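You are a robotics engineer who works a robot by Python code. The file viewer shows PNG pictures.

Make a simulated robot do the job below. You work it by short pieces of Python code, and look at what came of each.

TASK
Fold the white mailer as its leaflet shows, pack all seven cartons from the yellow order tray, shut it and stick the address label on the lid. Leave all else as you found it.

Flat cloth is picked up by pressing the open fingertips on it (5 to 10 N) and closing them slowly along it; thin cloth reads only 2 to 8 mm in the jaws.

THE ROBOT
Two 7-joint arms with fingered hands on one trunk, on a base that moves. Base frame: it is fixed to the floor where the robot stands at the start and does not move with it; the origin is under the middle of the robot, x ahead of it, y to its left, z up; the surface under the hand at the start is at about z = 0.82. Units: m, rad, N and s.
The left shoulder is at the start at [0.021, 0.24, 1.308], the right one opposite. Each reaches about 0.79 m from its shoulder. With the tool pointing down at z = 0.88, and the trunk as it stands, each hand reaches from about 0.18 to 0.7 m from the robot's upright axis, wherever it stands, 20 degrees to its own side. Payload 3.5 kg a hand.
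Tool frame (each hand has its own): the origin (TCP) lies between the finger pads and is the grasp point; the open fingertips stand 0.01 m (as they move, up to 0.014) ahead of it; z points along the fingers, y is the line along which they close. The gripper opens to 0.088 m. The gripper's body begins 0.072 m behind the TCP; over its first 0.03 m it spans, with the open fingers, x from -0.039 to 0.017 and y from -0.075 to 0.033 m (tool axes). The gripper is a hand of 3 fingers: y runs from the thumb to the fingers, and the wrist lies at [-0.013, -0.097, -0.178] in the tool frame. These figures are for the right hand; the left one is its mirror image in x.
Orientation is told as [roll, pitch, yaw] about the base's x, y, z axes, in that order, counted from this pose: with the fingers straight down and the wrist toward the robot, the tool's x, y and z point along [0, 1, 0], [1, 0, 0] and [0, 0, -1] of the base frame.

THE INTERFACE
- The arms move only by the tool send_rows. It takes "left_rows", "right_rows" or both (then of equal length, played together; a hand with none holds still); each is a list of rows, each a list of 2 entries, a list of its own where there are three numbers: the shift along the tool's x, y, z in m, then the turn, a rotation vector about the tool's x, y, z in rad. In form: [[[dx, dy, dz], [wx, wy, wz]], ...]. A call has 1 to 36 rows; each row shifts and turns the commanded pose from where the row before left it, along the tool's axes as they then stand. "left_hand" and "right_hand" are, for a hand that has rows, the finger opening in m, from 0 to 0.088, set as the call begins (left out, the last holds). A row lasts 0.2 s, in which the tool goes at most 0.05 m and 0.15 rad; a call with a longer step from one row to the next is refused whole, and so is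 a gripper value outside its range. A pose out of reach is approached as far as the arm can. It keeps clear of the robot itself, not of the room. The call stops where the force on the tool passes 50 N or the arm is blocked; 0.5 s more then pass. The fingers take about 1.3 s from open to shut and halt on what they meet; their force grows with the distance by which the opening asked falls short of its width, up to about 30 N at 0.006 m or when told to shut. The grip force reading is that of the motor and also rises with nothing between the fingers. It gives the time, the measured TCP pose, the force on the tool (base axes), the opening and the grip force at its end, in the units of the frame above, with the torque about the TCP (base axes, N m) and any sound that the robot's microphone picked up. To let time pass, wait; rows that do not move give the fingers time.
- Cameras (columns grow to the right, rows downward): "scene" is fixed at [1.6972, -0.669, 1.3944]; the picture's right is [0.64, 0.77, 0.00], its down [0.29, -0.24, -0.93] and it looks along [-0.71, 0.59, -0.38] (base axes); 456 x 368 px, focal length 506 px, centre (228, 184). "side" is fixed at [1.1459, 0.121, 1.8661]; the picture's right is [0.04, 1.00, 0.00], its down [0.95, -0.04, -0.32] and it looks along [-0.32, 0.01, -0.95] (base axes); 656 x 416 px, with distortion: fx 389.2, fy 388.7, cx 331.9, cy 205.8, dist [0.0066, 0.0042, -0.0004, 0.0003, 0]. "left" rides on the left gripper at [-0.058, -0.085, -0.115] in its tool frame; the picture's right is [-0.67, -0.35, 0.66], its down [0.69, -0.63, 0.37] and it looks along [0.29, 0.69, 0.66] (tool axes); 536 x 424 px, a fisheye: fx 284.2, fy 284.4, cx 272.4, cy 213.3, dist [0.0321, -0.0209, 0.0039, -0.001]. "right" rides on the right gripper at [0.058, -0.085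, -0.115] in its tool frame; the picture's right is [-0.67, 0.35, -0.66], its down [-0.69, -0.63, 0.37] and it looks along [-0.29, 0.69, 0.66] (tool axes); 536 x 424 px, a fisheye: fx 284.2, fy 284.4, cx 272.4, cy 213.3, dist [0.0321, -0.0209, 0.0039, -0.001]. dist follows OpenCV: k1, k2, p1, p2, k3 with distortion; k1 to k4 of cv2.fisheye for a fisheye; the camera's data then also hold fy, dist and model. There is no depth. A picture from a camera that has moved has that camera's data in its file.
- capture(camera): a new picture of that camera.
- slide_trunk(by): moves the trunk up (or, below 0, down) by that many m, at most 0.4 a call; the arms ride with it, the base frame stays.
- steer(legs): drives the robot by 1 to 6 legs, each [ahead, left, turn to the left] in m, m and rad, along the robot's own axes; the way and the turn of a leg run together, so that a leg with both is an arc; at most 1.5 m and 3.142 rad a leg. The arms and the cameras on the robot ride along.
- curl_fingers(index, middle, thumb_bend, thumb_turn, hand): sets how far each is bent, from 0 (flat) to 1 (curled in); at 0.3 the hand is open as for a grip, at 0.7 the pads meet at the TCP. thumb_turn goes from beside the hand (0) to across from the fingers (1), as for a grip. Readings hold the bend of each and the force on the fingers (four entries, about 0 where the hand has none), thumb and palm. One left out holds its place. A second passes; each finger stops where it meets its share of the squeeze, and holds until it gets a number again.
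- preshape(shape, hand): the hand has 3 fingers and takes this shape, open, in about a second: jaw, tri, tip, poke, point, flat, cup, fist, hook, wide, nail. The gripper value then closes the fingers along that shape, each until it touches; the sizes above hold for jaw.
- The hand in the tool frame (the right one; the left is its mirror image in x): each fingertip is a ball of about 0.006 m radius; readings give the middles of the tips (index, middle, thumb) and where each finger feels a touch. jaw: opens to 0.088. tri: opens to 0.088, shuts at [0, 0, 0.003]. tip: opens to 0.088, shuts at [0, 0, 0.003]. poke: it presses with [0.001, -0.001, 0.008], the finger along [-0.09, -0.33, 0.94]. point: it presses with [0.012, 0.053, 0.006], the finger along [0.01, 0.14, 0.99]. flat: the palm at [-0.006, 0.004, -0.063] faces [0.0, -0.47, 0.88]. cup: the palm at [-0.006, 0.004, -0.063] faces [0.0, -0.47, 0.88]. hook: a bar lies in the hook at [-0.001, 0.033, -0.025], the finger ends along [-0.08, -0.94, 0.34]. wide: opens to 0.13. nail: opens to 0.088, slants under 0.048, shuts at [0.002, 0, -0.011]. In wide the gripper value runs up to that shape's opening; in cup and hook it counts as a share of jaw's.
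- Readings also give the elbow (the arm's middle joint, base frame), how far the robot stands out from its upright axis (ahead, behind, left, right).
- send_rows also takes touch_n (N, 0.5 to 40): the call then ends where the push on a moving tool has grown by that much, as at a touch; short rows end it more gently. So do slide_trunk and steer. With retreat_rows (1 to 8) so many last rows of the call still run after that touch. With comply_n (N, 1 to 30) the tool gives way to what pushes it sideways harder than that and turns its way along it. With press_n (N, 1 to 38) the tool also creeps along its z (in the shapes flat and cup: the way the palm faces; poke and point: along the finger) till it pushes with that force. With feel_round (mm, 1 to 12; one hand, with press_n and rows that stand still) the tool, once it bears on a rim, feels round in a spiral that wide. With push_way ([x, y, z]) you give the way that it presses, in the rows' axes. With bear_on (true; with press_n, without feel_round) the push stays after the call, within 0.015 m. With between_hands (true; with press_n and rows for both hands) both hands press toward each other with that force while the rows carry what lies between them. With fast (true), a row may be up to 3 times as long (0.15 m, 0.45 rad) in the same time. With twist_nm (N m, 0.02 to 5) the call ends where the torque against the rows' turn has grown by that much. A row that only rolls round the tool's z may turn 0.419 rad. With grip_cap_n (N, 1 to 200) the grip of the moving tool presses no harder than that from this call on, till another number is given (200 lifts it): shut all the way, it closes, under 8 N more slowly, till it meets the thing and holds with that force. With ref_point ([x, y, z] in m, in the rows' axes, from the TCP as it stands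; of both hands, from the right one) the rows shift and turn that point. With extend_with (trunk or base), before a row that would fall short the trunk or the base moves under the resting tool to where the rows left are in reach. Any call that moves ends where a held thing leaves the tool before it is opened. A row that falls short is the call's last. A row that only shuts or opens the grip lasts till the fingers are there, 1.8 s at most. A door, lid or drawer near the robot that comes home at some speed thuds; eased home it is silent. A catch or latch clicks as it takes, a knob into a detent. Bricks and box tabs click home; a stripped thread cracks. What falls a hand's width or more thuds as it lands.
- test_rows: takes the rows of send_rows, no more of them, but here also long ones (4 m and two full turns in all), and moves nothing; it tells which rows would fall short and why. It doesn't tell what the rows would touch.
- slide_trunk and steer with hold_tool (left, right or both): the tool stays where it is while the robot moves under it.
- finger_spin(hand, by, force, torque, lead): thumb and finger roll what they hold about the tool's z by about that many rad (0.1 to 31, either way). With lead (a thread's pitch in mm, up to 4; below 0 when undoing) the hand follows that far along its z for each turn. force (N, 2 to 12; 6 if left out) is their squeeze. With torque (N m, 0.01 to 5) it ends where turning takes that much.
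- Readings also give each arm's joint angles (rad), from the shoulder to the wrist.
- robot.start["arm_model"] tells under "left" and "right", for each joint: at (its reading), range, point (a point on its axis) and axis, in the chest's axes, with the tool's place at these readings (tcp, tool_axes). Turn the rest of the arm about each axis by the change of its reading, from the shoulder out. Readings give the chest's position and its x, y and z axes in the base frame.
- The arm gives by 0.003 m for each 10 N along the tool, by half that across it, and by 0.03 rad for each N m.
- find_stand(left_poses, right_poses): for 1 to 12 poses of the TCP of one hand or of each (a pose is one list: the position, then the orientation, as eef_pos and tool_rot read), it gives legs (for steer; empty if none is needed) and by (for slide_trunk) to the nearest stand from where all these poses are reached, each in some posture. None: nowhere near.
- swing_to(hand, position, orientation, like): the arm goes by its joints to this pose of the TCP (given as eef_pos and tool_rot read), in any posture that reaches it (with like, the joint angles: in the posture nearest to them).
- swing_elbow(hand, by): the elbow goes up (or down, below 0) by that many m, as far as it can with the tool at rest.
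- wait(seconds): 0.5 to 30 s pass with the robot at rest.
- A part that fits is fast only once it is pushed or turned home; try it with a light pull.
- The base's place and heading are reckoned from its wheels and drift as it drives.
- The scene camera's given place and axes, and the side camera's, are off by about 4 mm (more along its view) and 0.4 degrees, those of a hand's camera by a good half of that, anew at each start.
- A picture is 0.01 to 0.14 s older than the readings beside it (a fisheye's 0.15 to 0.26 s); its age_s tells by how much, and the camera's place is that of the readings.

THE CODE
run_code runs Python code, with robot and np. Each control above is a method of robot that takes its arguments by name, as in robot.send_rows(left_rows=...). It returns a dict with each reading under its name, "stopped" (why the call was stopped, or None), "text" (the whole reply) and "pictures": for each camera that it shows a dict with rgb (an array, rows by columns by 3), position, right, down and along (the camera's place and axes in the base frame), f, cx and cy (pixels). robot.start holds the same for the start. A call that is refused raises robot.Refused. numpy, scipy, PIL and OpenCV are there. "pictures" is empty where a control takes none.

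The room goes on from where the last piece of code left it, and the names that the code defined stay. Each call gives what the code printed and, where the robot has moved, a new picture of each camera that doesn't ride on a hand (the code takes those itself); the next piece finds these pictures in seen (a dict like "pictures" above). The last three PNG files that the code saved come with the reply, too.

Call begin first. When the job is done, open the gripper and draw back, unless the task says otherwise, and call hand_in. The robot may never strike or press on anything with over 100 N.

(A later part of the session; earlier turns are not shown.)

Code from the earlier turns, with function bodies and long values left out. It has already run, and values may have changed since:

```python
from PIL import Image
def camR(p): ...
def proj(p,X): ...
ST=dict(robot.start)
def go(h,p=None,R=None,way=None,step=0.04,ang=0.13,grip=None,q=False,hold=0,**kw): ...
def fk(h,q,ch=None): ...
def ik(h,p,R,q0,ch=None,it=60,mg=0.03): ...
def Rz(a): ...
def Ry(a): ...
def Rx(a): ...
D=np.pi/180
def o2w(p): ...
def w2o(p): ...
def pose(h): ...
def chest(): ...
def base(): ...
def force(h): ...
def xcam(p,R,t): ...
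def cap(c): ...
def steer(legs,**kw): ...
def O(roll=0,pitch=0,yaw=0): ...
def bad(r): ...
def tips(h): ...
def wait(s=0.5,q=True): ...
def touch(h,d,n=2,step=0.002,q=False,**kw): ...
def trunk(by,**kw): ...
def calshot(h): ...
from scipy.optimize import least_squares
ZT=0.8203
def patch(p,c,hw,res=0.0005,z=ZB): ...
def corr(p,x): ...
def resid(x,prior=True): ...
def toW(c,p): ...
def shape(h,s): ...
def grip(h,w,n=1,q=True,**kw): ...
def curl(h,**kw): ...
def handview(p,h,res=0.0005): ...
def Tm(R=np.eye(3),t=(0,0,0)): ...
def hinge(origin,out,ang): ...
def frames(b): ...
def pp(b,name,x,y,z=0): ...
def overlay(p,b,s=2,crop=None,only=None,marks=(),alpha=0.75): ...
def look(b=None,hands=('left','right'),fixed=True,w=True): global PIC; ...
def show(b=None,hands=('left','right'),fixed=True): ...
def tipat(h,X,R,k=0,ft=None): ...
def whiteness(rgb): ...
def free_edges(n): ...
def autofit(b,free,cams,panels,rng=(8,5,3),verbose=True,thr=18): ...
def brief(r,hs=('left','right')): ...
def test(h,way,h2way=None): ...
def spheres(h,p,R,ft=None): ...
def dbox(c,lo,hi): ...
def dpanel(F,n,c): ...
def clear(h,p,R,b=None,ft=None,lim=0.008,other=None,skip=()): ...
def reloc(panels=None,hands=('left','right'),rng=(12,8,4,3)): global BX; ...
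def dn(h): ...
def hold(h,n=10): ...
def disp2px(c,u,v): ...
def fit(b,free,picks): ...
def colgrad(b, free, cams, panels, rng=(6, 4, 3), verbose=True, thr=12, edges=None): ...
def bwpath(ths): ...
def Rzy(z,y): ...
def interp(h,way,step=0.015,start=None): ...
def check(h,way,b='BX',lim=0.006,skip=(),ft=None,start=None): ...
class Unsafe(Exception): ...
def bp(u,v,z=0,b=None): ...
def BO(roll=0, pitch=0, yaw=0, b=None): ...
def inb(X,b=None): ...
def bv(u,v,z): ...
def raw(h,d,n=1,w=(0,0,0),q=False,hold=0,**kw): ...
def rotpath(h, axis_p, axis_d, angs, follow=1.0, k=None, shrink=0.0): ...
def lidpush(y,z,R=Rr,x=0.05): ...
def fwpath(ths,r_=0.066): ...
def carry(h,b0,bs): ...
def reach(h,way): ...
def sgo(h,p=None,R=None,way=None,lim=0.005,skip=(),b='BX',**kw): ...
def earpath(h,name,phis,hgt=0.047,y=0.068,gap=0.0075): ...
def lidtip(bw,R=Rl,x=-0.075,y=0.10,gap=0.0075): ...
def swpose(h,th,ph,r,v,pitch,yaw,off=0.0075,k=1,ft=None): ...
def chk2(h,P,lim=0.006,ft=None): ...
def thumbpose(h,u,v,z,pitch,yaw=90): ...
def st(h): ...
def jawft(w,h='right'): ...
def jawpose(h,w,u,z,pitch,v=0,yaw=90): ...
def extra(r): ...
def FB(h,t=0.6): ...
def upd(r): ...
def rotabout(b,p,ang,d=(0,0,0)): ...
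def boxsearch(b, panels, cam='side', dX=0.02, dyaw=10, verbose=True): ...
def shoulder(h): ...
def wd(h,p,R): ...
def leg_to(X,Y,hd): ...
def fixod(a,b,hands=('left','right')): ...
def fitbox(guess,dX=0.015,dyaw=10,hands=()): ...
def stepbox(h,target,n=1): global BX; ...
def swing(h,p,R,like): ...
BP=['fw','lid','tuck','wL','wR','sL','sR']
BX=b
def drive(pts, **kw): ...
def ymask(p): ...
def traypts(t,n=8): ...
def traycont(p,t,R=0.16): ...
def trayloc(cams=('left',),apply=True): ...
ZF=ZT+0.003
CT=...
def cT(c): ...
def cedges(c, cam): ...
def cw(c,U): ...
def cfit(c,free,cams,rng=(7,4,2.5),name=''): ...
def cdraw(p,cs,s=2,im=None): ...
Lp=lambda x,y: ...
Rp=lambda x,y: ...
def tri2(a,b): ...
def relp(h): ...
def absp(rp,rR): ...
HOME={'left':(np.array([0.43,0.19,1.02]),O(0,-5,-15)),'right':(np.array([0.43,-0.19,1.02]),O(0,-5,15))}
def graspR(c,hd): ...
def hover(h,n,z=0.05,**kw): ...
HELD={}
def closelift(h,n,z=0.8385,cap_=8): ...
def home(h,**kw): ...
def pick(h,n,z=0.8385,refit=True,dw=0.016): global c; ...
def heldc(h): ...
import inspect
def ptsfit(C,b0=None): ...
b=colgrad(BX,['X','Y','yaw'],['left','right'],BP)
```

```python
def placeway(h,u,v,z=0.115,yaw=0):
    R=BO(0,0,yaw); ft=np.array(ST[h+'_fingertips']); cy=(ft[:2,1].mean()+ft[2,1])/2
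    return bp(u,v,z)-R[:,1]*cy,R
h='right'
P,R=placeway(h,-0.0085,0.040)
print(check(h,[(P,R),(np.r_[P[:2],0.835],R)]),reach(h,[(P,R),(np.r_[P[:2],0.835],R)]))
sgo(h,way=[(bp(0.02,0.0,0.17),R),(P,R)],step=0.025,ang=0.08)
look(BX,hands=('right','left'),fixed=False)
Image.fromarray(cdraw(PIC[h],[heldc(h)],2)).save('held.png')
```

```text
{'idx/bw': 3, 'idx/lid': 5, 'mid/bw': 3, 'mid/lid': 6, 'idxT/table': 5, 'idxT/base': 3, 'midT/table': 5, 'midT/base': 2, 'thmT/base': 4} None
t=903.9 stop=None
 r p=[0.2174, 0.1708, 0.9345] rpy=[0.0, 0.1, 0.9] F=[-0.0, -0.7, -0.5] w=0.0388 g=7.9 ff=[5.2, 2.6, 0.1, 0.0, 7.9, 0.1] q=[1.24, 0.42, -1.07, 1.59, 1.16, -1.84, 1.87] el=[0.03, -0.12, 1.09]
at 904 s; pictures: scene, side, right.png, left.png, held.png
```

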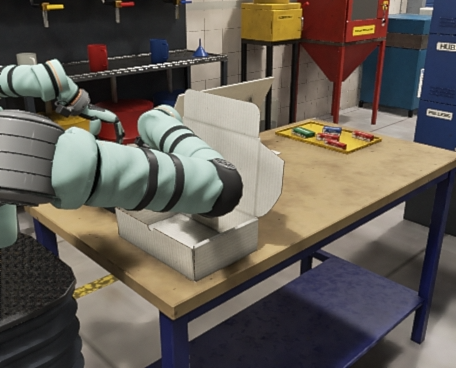

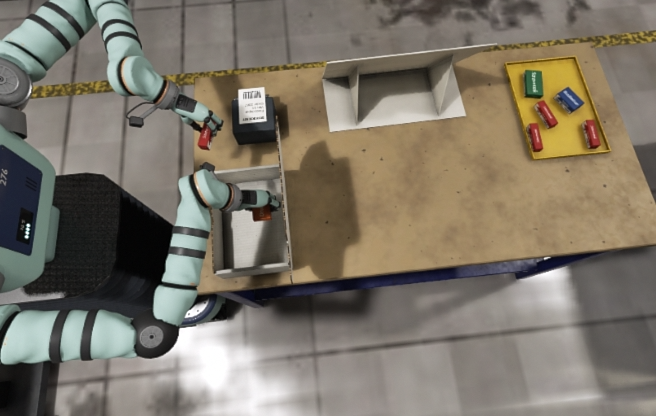

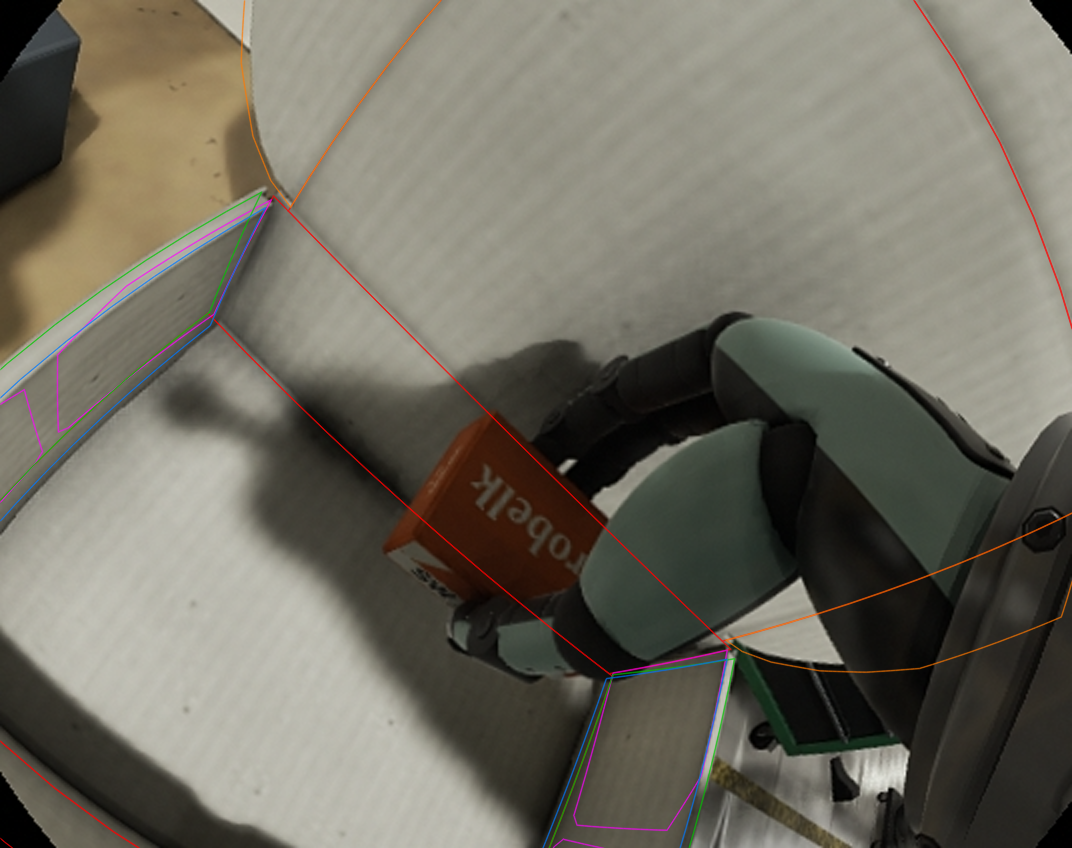

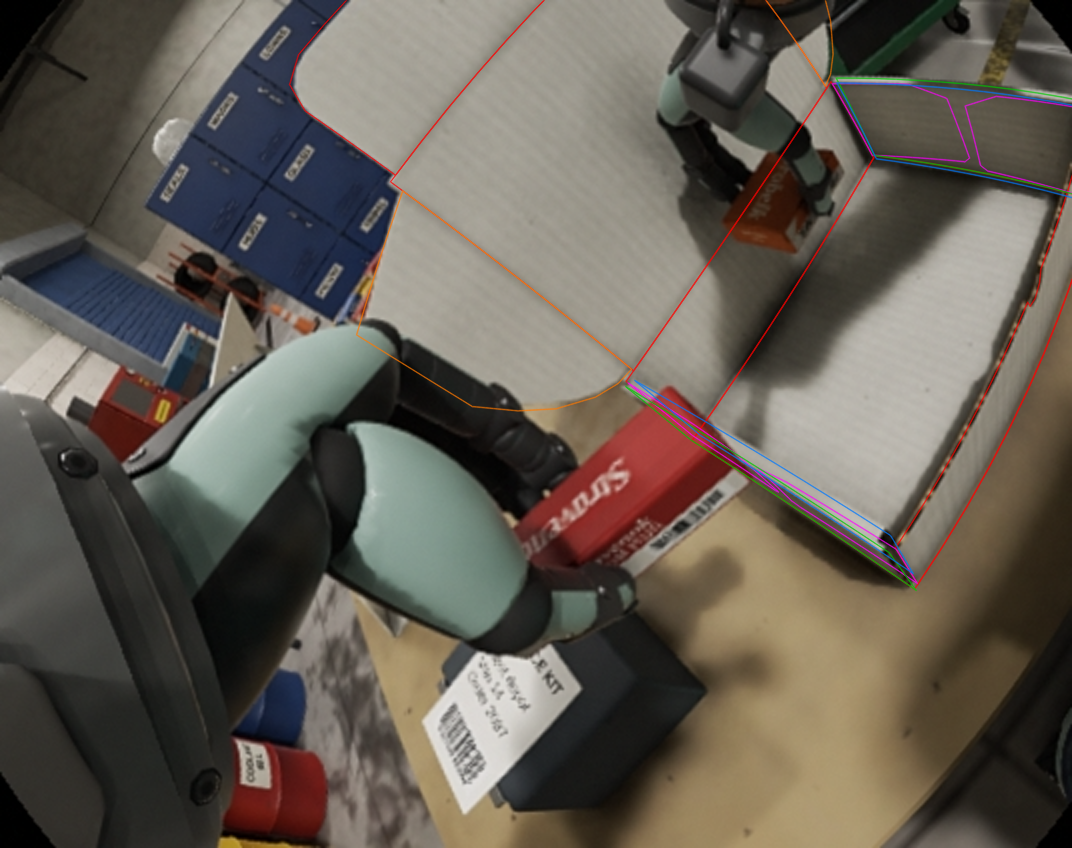

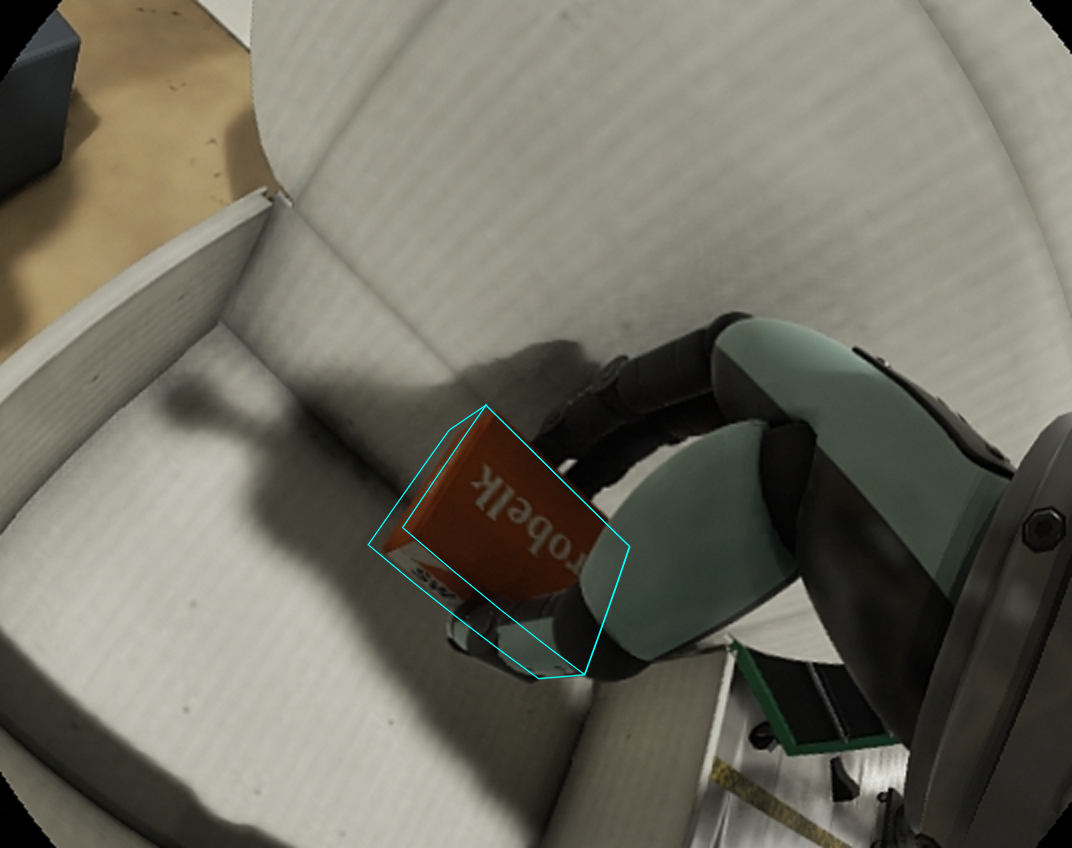

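```python
INB={}
def lower(h,u,v,open_=0.007,du=None):
    n=HELD[h]['n']; c0=heldc(h); c=cfit(c0,['X','Y','yaw'],[h],name=n)
    Image.fromarray(cdraw(PIC[h],[c],2)).save('held.png')
    q=inb([c['X'],c['Y'],ZT]); q0=inb([c0['X'],c0['Y'],ZT]); print('held at',q,'model',q0)
    d=np.array([u-q[0] if du is None else du,v-q0[1],0]); assert np.abs(d).max()<0.015,d
    p,R=pose(h); p=p+Rz(BX['yaw']*D)@d
    zl=HELD[h]['z']-0.0006
    r=go(h,np.r_[p[:2],ZT+0.04],R,step=0.012,touch_n=2.5,q=True)
    if r['stopped']: brief(r,(h,)); raise Unsafe('touched on the way')
    r=go(h,np.r_[p[:2],zl-0.002],R,step=0.002,touch_n=1.5)
    print('z',pose(h)[0][2],'expected',zl)
    if pose(h)[0][2]>zl+0.005: raise Unsafe('stopped high')
    w=max(ST[h+'_gripper_width'],CT[n]['W'])+open_
    grip(h,w,n=4); wait(0.5); print(ST[h+'_gripper_width'],ST[h+'_finger forces'])
    INB[n]=(u,v)
    r=raw(h,[0,0,0.03],n=6,q=True,touch_n=3); 
    if r['stopped']: brief(r,(h,)); raise Unsafe('touched going up')
    raw(h,[0,0,0.075],n=4,q=True); HELD[h]=None
lower('right',-0.0085,0.038,open_=0.006)
look(BX,hands=('right',),fixed=False)
```

```text
orange {'X': 0.2173, 'Y': 0.1678, 'yaw': 91.5} [24] 0.26
held at [-0.006   0.0416  0.    ] model [-0.0089  0.0397  0.    ]
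t=911.3 stop=stopped in row 14 (right hand): the force on the tool changed by as much as was asked; the
 r p=[0.2147, 0.1729, 0.8367] rpy=[0.0, 0.1, 0.9] F=[-0.2, -0.3, 0.6] w=0.0377 g=8.3 ff=[4.7, 2.6, 0.0, 0.0, 7.3, 0.1] q=[1.11, 0.35, -1.17, 1.44, 0.9, -1.6, 1.8] el=[0.0, -0.11, 1.04]
z 0.8367 expected 0.8358
0.0498 [0.0, 0.0, 0.0, 0.0, 0.1, 0.0]
at 917 s; pictures: scene, side, held.png, right.png
```

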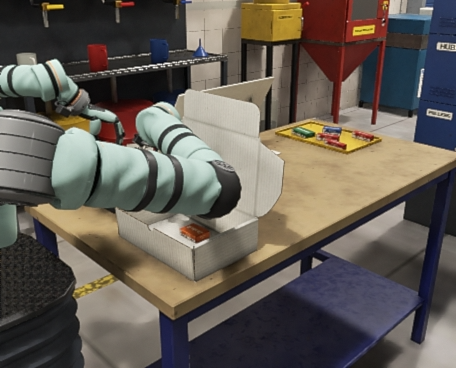

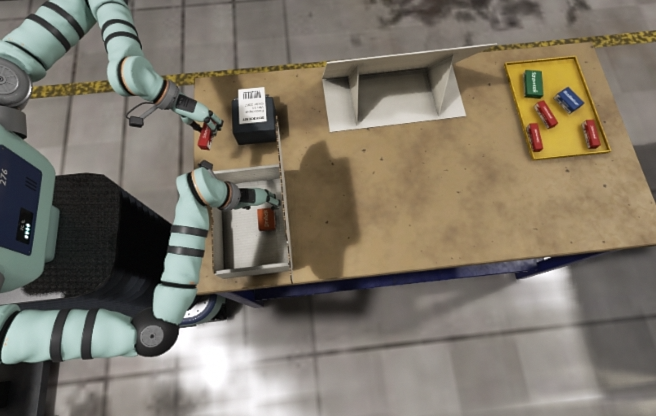

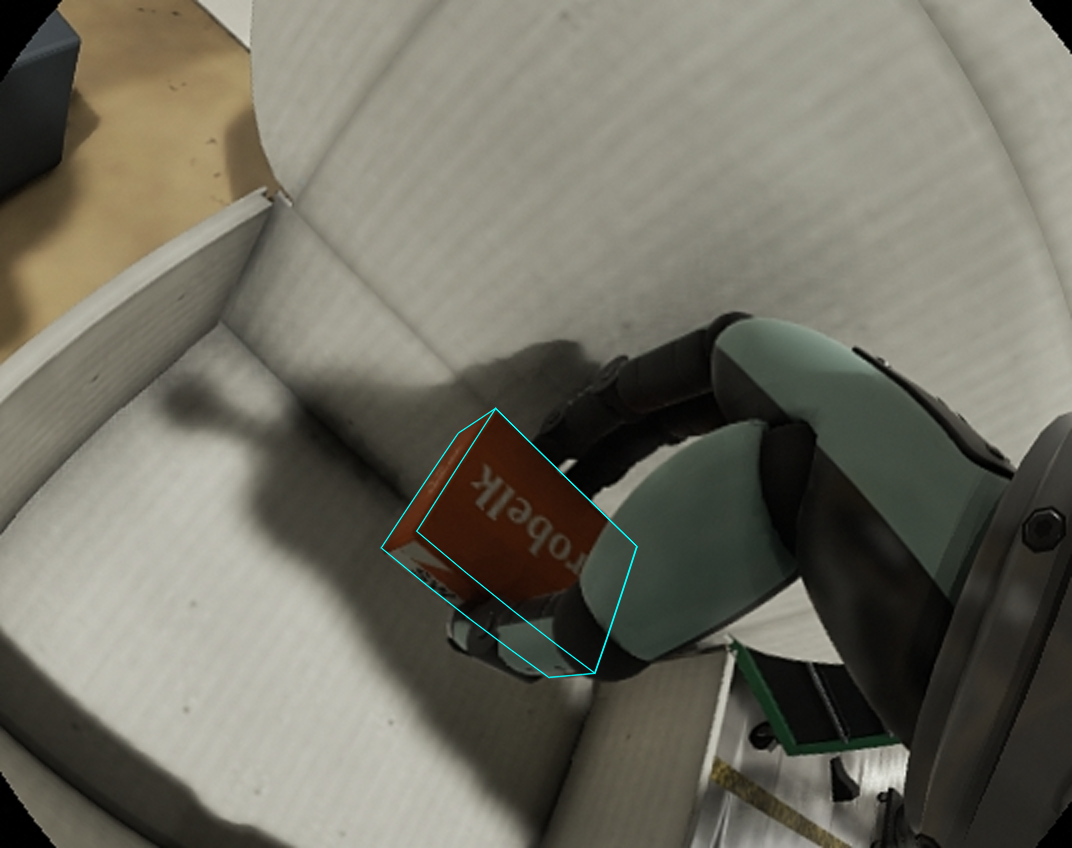

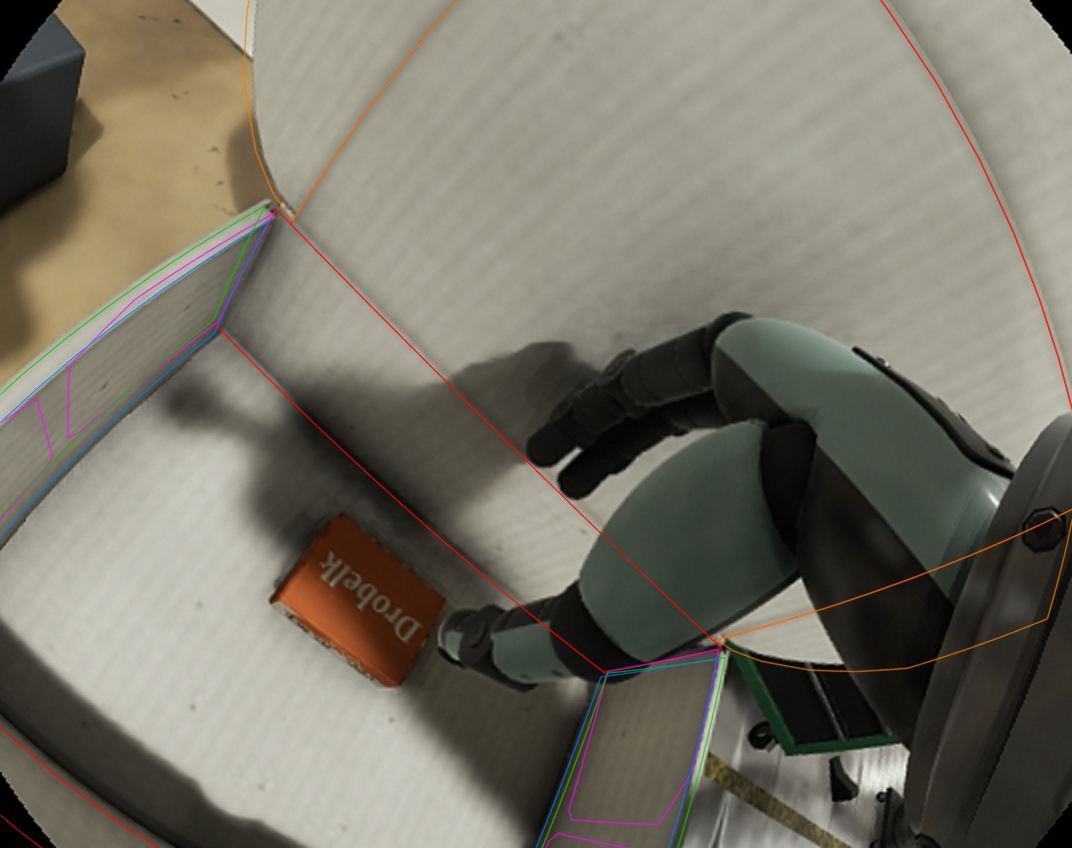

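```python
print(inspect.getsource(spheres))
ZB=0.0033+ZT
def inboxc(n,u,v,yaw=0):
    q=bp(u,v); return dict(CT[n],X=q[0],Y=q[1],yaw=BX['yaw']+yaw,z=ZB)
print(ZF)
c=cfit(inboxc('orange',*INB['orange']),['X','Y','yaw'],['right'],name='orange'); print(inb([c['X'],c['Y'],ZT]))
ft=jawft('right',0.02) if jawft.__code__.co_argcount>1 else None
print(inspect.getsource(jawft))
```

```text
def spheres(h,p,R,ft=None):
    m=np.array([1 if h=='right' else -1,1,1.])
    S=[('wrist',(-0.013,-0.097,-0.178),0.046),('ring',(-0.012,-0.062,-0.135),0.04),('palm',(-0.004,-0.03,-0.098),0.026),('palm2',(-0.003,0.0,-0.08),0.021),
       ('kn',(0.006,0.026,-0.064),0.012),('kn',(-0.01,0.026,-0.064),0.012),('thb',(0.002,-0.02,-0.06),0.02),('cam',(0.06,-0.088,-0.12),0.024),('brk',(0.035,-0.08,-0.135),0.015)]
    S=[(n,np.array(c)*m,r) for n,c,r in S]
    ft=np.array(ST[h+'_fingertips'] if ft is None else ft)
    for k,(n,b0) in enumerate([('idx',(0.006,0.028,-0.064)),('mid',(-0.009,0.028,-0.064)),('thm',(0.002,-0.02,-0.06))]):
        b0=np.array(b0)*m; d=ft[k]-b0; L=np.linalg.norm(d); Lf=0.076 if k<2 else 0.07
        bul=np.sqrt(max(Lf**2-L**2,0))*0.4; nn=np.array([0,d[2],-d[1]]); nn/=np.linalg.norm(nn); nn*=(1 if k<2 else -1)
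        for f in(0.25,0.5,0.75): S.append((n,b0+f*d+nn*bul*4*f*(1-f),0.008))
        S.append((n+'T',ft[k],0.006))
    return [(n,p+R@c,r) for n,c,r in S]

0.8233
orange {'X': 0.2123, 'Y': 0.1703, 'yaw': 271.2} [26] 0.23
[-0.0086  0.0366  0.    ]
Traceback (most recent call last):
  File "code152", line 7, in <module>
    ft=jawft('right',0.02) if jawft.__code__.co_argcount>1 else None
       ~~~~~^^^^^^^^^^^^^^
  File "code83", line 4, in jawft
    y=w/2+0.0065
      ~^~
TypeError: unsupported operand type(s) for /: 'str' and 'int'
at 917 s; pictures: none, as the robot has not moved
```

```python
def pushback(h,u,vfront,dv,yaw=0):
    R=BO(0,0,yaw); m=1 if h=='right' else -1
    off=R[:,0]*0.002*m
    v0=vfront-0.0275-0.007
    grip(h,0.03,n=2)
    sgo(h,bp(u,v0,0.06)+off,R,step=0.02,q=True)
    r=go(h,bp(u,v0,0.0175)+off,R,step=0.005,touch_n=2,q=True)
    if r['stopped']: brief(r,(h,)); raise Unsafe('touch')
    r=go(h,bp(u,vfront-0.0275-0.001+dv,0.0175)+off,R,step=0.003,touch_n=1.8)
    raw(h,bv(0,-0.005,0.004),q=True); raw(h,[0,0,0.09],n=4,q=True)
pushback('right',-0.0086,0.015,0.025)
look(BX,hands=('right',),fixed=False)
c=cfit(inboxc('orange',-0.0086,0.061),['X','Y','yaw'],['right'],name='orange'); print(inb([c['X'],c['Y'],ZT]))
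Image.fromarray(cdraw(PIC['right'],[c],2,overlay(PIC['right'],BX,2))).save('right.png')
```

```text
t=922.1 stop=stopped in row 9 (right hand): the force on the tool changed by as much as was asked; the 
 r p=[0.1549, 0.1712, 0.8411] rpy=[0.0, 0.1, 0.9] F=[-0.4, 0.6, -0.9] w=0.0295 g=0.0 ff=[0.0, 0.0, 0.1, 0.0, 0.0, 0.0] q=[1.04, 0.39, -1.2, 1.7, 0.93, -1.81, 2.0] el=[-0.01, -0.12, 1.03]
Traceback (most recent call last):
  File "code153", line 11, in <module>
    pushback('right',-0.0086,0.015,0.025)
    ~~~~~~~~^^^^^^^^^^^^^^^^^^^^^^^^^^^^^
  File "code153", line 8, in pushback
    if r['stopped']: brief(r,(h,)); raise Unsafe('touch')
                                    ^^^^^^^^^^^^^^^^^^^^^
Unsafe: touch
at 922 s; pictures: scene, side
```

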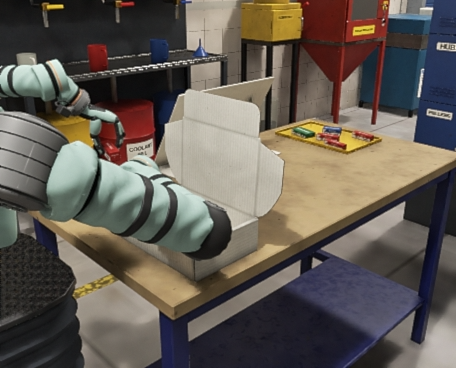

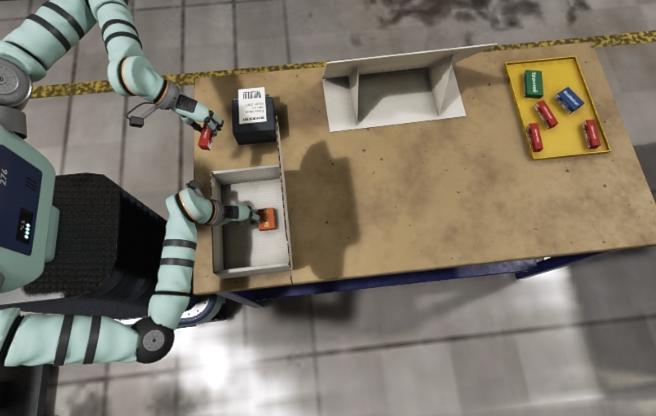

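```python
print(FB('right',1.0))
look(BX,hands=('right','left'),fixed=False)
```

```text
[ 0.1 -0.2  0.4]
at 924 s; pictures: scene, side, right.png, left.png
```

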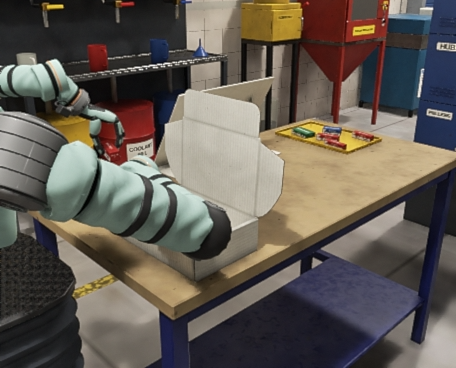

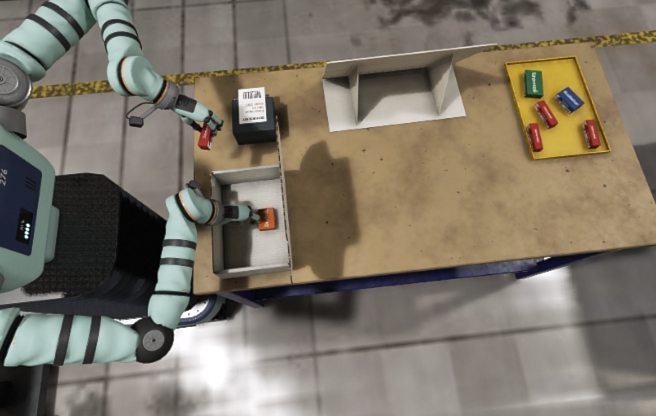

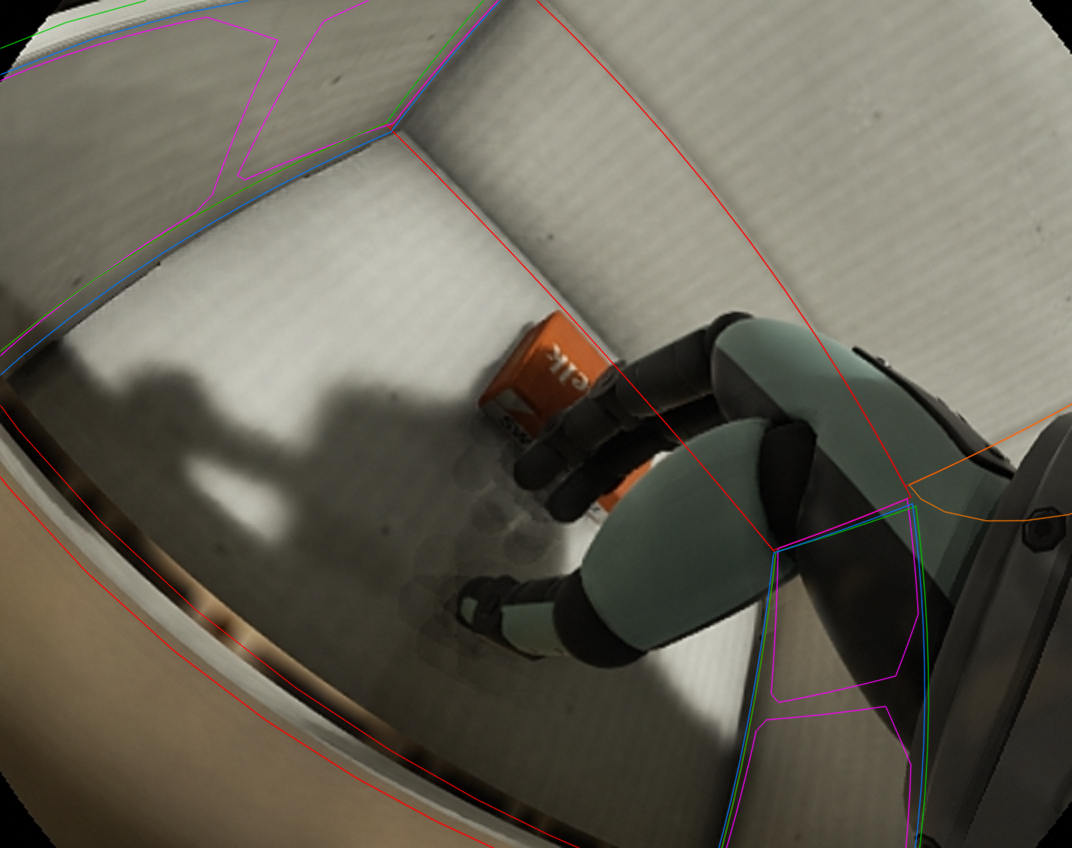

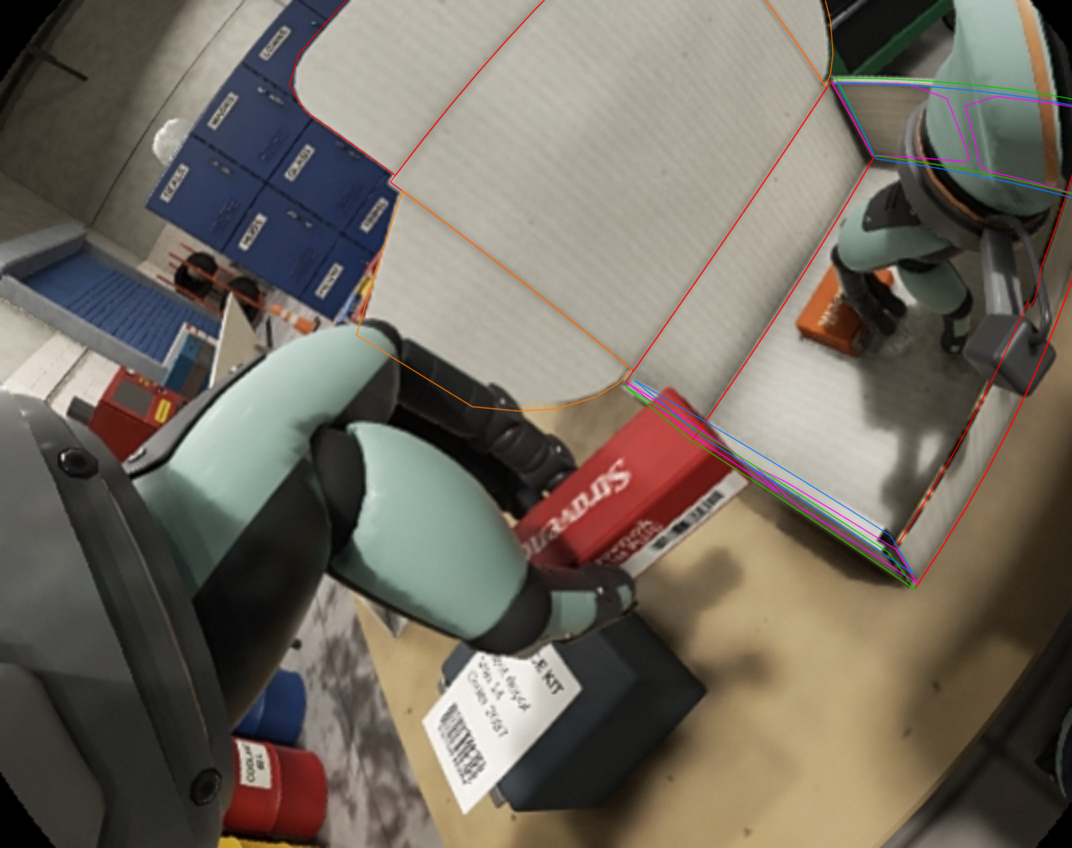

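```python
def pushback2(h,u,vfront,dv,yaw=0):
    R=BO(0,0,yaw); m=1 if h=='right' else -1
    off=R[:,0]*0.002*m
    v0=vfront-0.0275-0.007
    r=go(h,bp(u,v0,0.0175)+off,R,step=0.005,touch_n=3.5,q=True)
    if r['stopped']: brief(r,(h,)); raise Unsafe('touch')
    r=go(h,bp(u,vfront-0.0275-0.003+dv,0.0175)+off,R,step=0.003,touch_n=3.5)
    raw(h,bv(0,-0.005,0.004),q=True); raw(h,[0,0,0.09],n=4,q=True)
pushback2('right',-0.0086,0.015,0.025)
look(BX,hands=('right',),fixed=False)
c=cfit(inboxc('orange',-0.0086,0.061),['X','Y','yaw'],['right'],name='orange'); print(inb([c['X'],c['Y'],ZT]))
Image.fromarray(cdraw(PIC['right'],[c],2,overlay(PIC['right'],BX,2))).save('right.png')
```

```text
t=924.5 stop=stopped in row 1 (right hand): the force on the tool changed by as much as was asked; the 
 r p=[0.1559, 0.1719, 0.8411] rpy=[0.0, 0.1, 0.9] F=[0.6, 0.5, 0.8] w=0.0296 g=0.1 ff=[0.1, 1.3, 0.1, 0.1, 0.1, 0.1] q=[1.04, 0.38, -1.2, 1.69, 0.92, -1.81, 2.0] el=[-0.01, -0.12, 1.03]
Traceback (most recent call last):
  File "code155", line 9, in <module>
    pushback2('right',-0.0086,0.015,0.025)
    ~~~~~~~~~^^^^^^^^^^^^^^^^^^^^^^^^^^^^^
  File "code155", line 6, in pushback2
    if r['stopped']: brief(r,(h,)); raise Unsafe('touch')
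                                    ^^^^^^^^^^^^^^^^^^^^^
Unsafe: touch
at 925 s; pictures: scene, side
```

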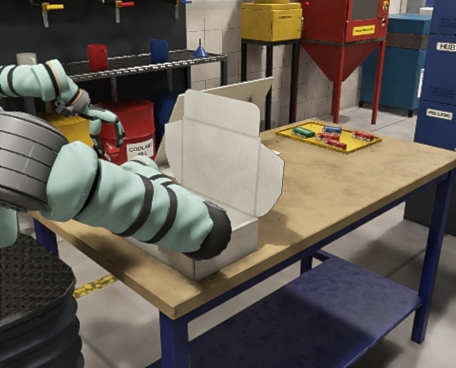

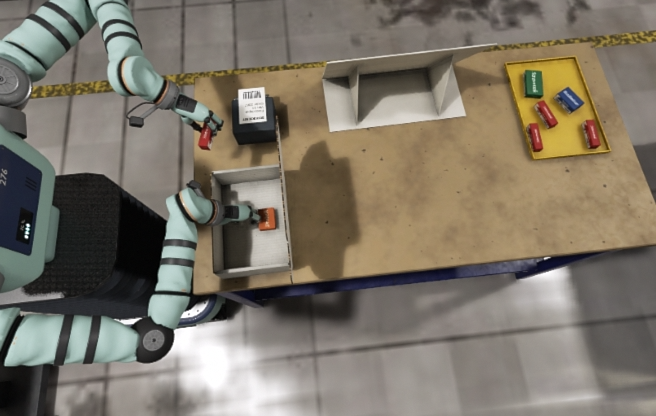

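```python
h='right'
raw(h,bv(0,-0.007,0.001),q=True)
r=touch(h,[0,0,-0.0055],n=3.5); print(inb(pose(h)[0]))
r=touch(h,bv(0,0.028,0),n=3.5,step=0.003); print(inb(pose(h)[0]))
raw(h,bv(0,-0.005,0.004),q=True); raw(h,[0,0,0.09],n=4,q=True)
look(BX,hands=('right',),fixed=False)
c=cfit(inboxc('orange',-0.0086,0.061),['X','Y','yaw'],['right'],name='orange'); print(inb([c['X'],c['Y'],ZT]))
Image.fromarray(cdraw(PIC['right'],[c],2,overlay(PIC['right'],BX,2))).save('right.png')
```

```text
t=926.0 stop=None
 r p=[0.1494, 0.171, 0.8353] rpy=[0.0, 0.1, 0.9] F=[-0.2, 0.1, 0.4] w=0.0296 g=0.1 ff=[0.1, 0.1, 0.0, 0.0, 0.0, 0.0] q=[1.02, 0.38, -1.21, 1.7, 0.91, -1.82, 2.01] el=[-0.01, -0.12, 1.03]
[-0.0103 -0.0263  0.015 ]
t=928.3 stop=None
 r p=[0.1774, 0.1727, 0.8353] rpy=[0.0, 0.2, 0.9] F=[-0.6, -0.2, -0.8] w=0.0296 g=0.1 ff=[0.0, 0.3, 0.0, 0.0, 0.1, 0.0] q=[1.06, 0.37, -1.19, 1.6, 0.9, -1.73, 1.92] el=[-0.01, -0.12, 1.03]
[-0.0115  0.0018  0.015 ]
orange {'X': 0.239, 'Y': 0.1735, 'yaw': 276.0} [30] 0.09
[-0.0115  0.0634  0.    ]
at 931 s; pictures: scene, side, right.png
```

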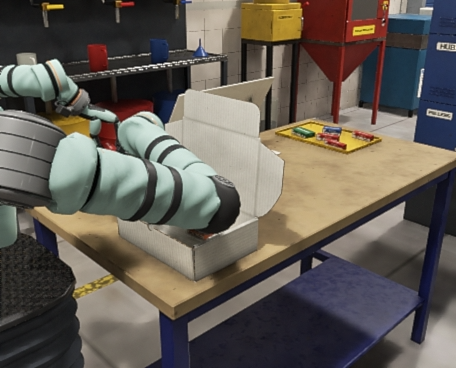

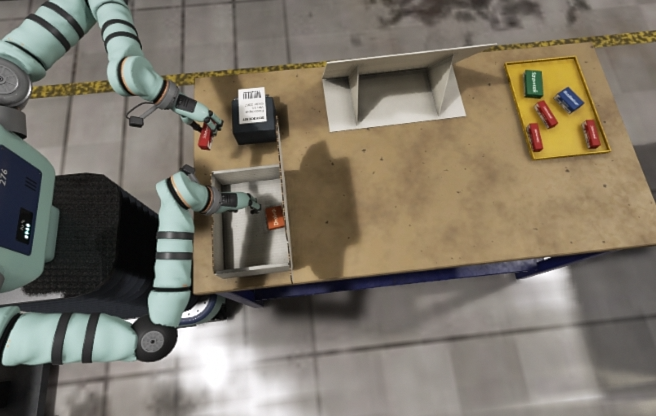

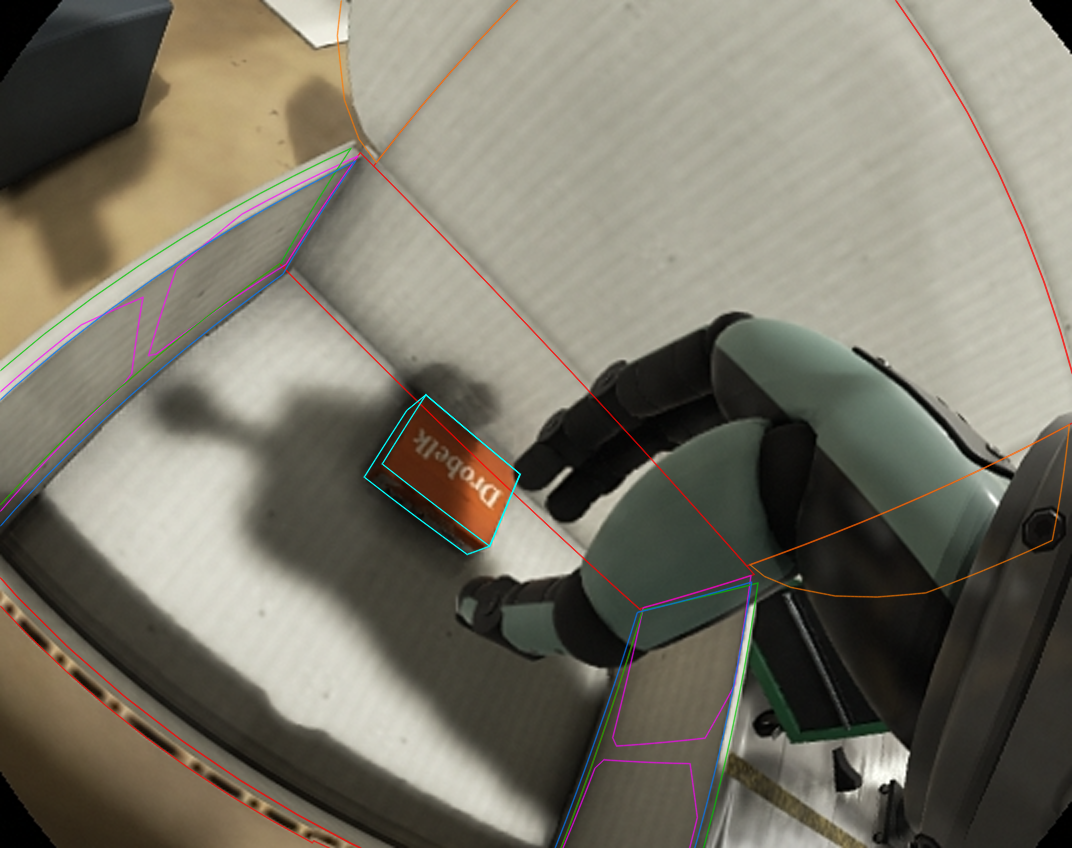

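```python
INB['orange']=(-0.0115,0.0634)
def outbox(h):
    p,R=pose(h); P,Q=absp(*HOME[h]); q=inb(p)
    sgo(h,way=[(bp(q[0],min(q[1],0.0),0.15),R),(P,Q)],step=0.03,ang=0.1,q=True)
outbox('right')
h='left'
P,R=placeway(h,-0.010,-0.002)
print(check(h,[(P,R),(np.r_[P[:2],0.838],R)]),reach(h,[(P,R),(np.r_[P[:2],0.835],R)]))
sgo(h,way=[(bp(-0.03,-0.02,0.17),R),(P,R)],step=0.025,ang=0.08)
look(BX,hands=('left',),fixed=False)
Image.fromarray(cdraw(PIC[h],[heldc(h)],2)).save('held.png')
```

```text
{'idxT/base': 5, 'midT/base': 6, 'thmT/base': 6} None
t=936.7 stop=None
 l p=[0.1775, 0.1724, 0.9376] rpy=[0.0, -0.1, 1.0] F=[1.4, 0.4, -0.8] w=0.0153 g=8.4 ff=[6.6, 1.8, 0.1, 0.0, 8.4, 0.0] q=[1.25, 0.55, -1.16, 1.83, 1.24, -1.91, 2.06] el=[0.02, 0.46, 1.1]
at 937 s; pictures: scene, side, left.png, held.png
```

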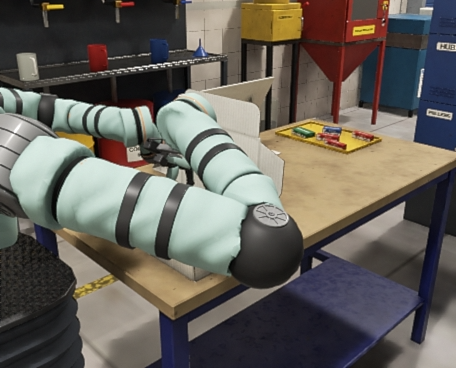

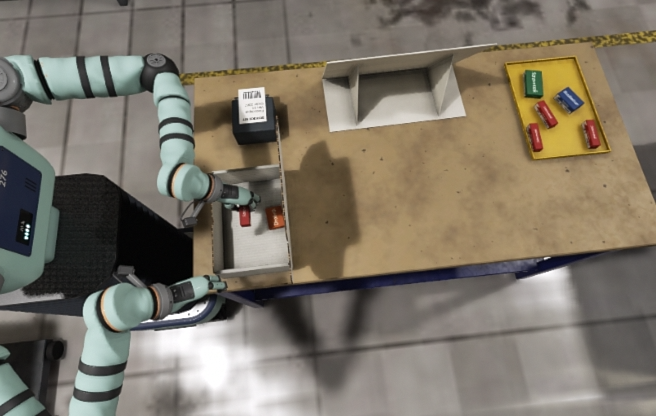

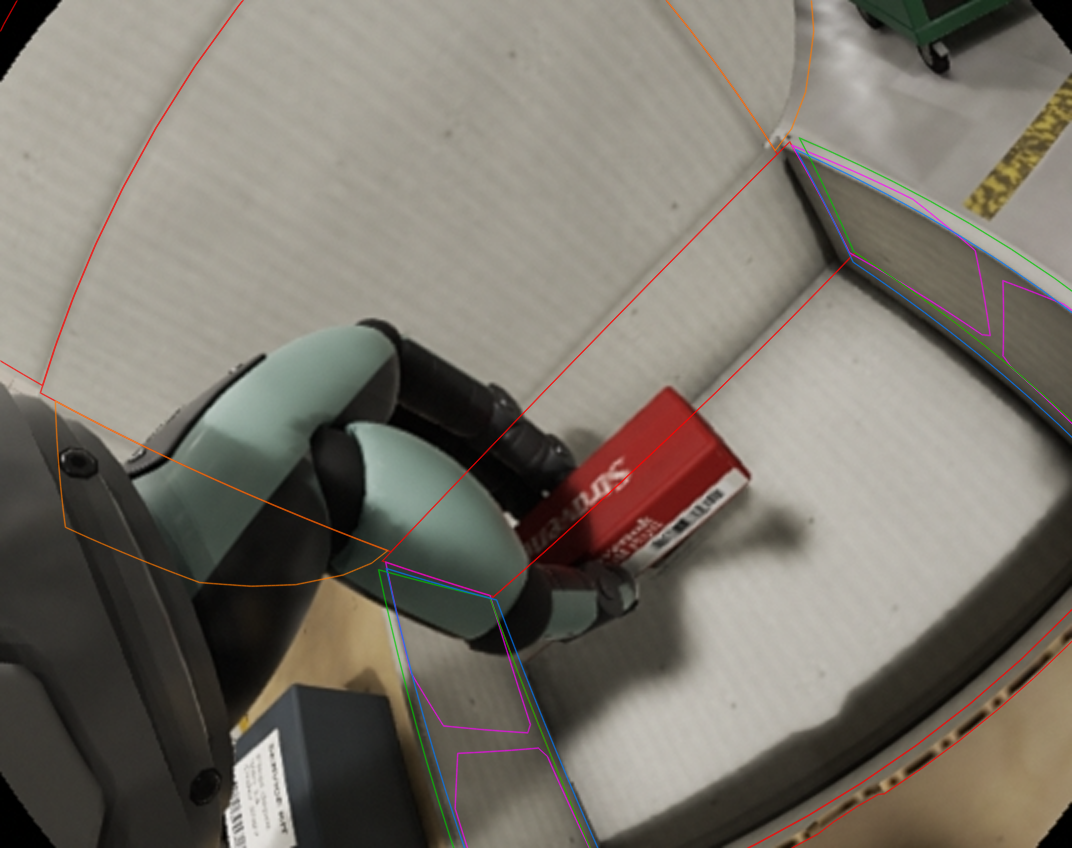

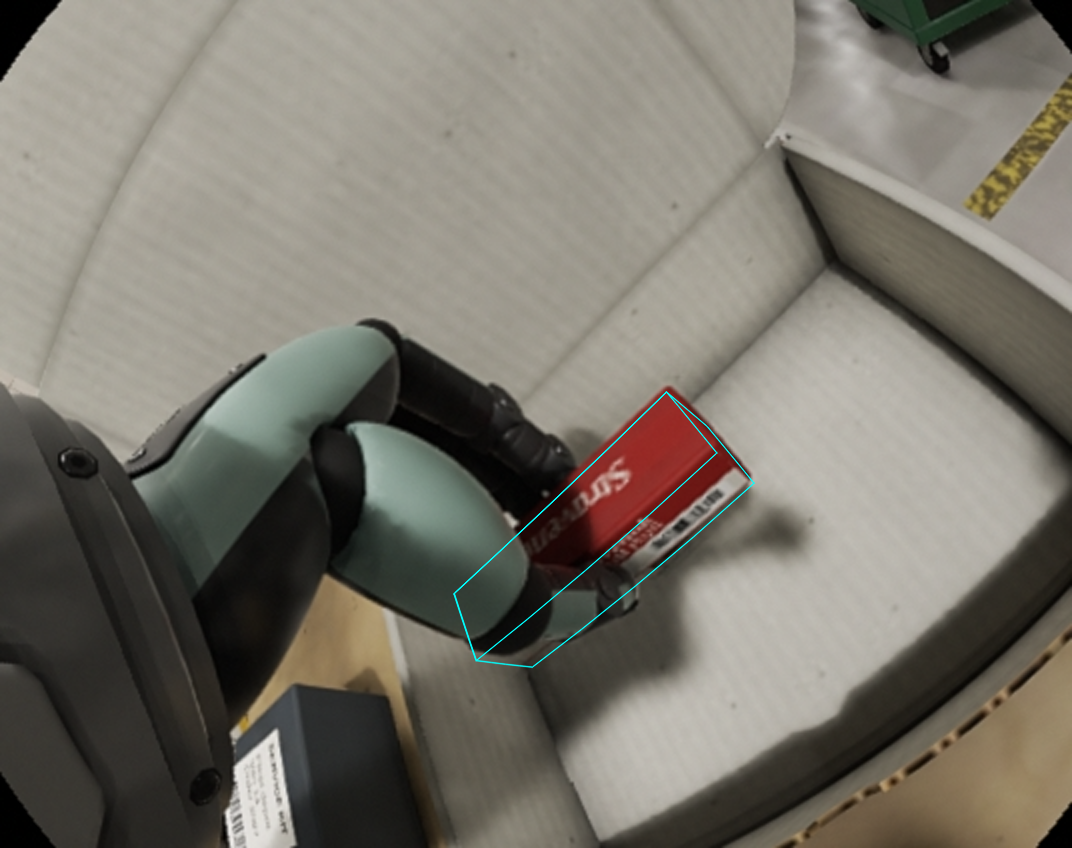

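```python
lower('left',-0.010,-0.002,open_=0.006)
look(BX,hands=('left','right'),fixed=True)
b=colgrad(BX,['X','Y','yaw'],['left','right'],BP)
b=colgrad(BX,['X','Y','yaw'],['side'],BP,rng=(3,2))
for n in INB:
    c=cfit(inboxc(n,*INB[n]),['X','Y','yaw'],['left'],name=n); print(inb([c['X'],c['Y'],ZT]))
```

```text
red2 {'X': 0.1769, 'Y': 0.171, 'yaw': 90.4} [39] 0.31
held at [-0.0099  0.0012  0.    ] model [-0.0109 -0.0009  0.    ]
t=943.8 stop=stopped in row 12 (left hand): the force on the tool changed by as much as was asked; the 
 l p=[0.1782, 0.1701, 0.837] rpy=[-0.1, -0.1, 1.0] F=[0.1, -0.6, -0.3] w=0.0153 g=8.3 ff=[6.7, 1.7, 0.0, 0.0, 8.7, 0.0] q=[1.1, 0.48, -1.26, 1.67, 0.94, -1.68, 1.97] el=[-0.01, 0.46, 1.05]
z 0.837 expected 0.8374999999999999
0.0289 [0.0, 0.0, 0.0, 0.0, 0.1, 0.0]
{'X': 0.1755, 'Y': 0.1605, 'yaw': 271.2} n [27, 75] med 0.43
{'X': 0.1757, 'Y': 0.1589, 'yaw': 270.8} n [162] med 0.56
orange {'X': 0.2389, 'Y': 0.1719, 'yaw': 277.1} [46] 0.2
[-0.0099  0.0632  0.    ]
red2 {'X': 0.175, 'Y': 0.1688, 'yaw': 270.2} [53] 0.17
[-0.0077 -0.0007  0.    ]
at 950 s; pictures: scene, side, fixed.png, left.png, right.png
```

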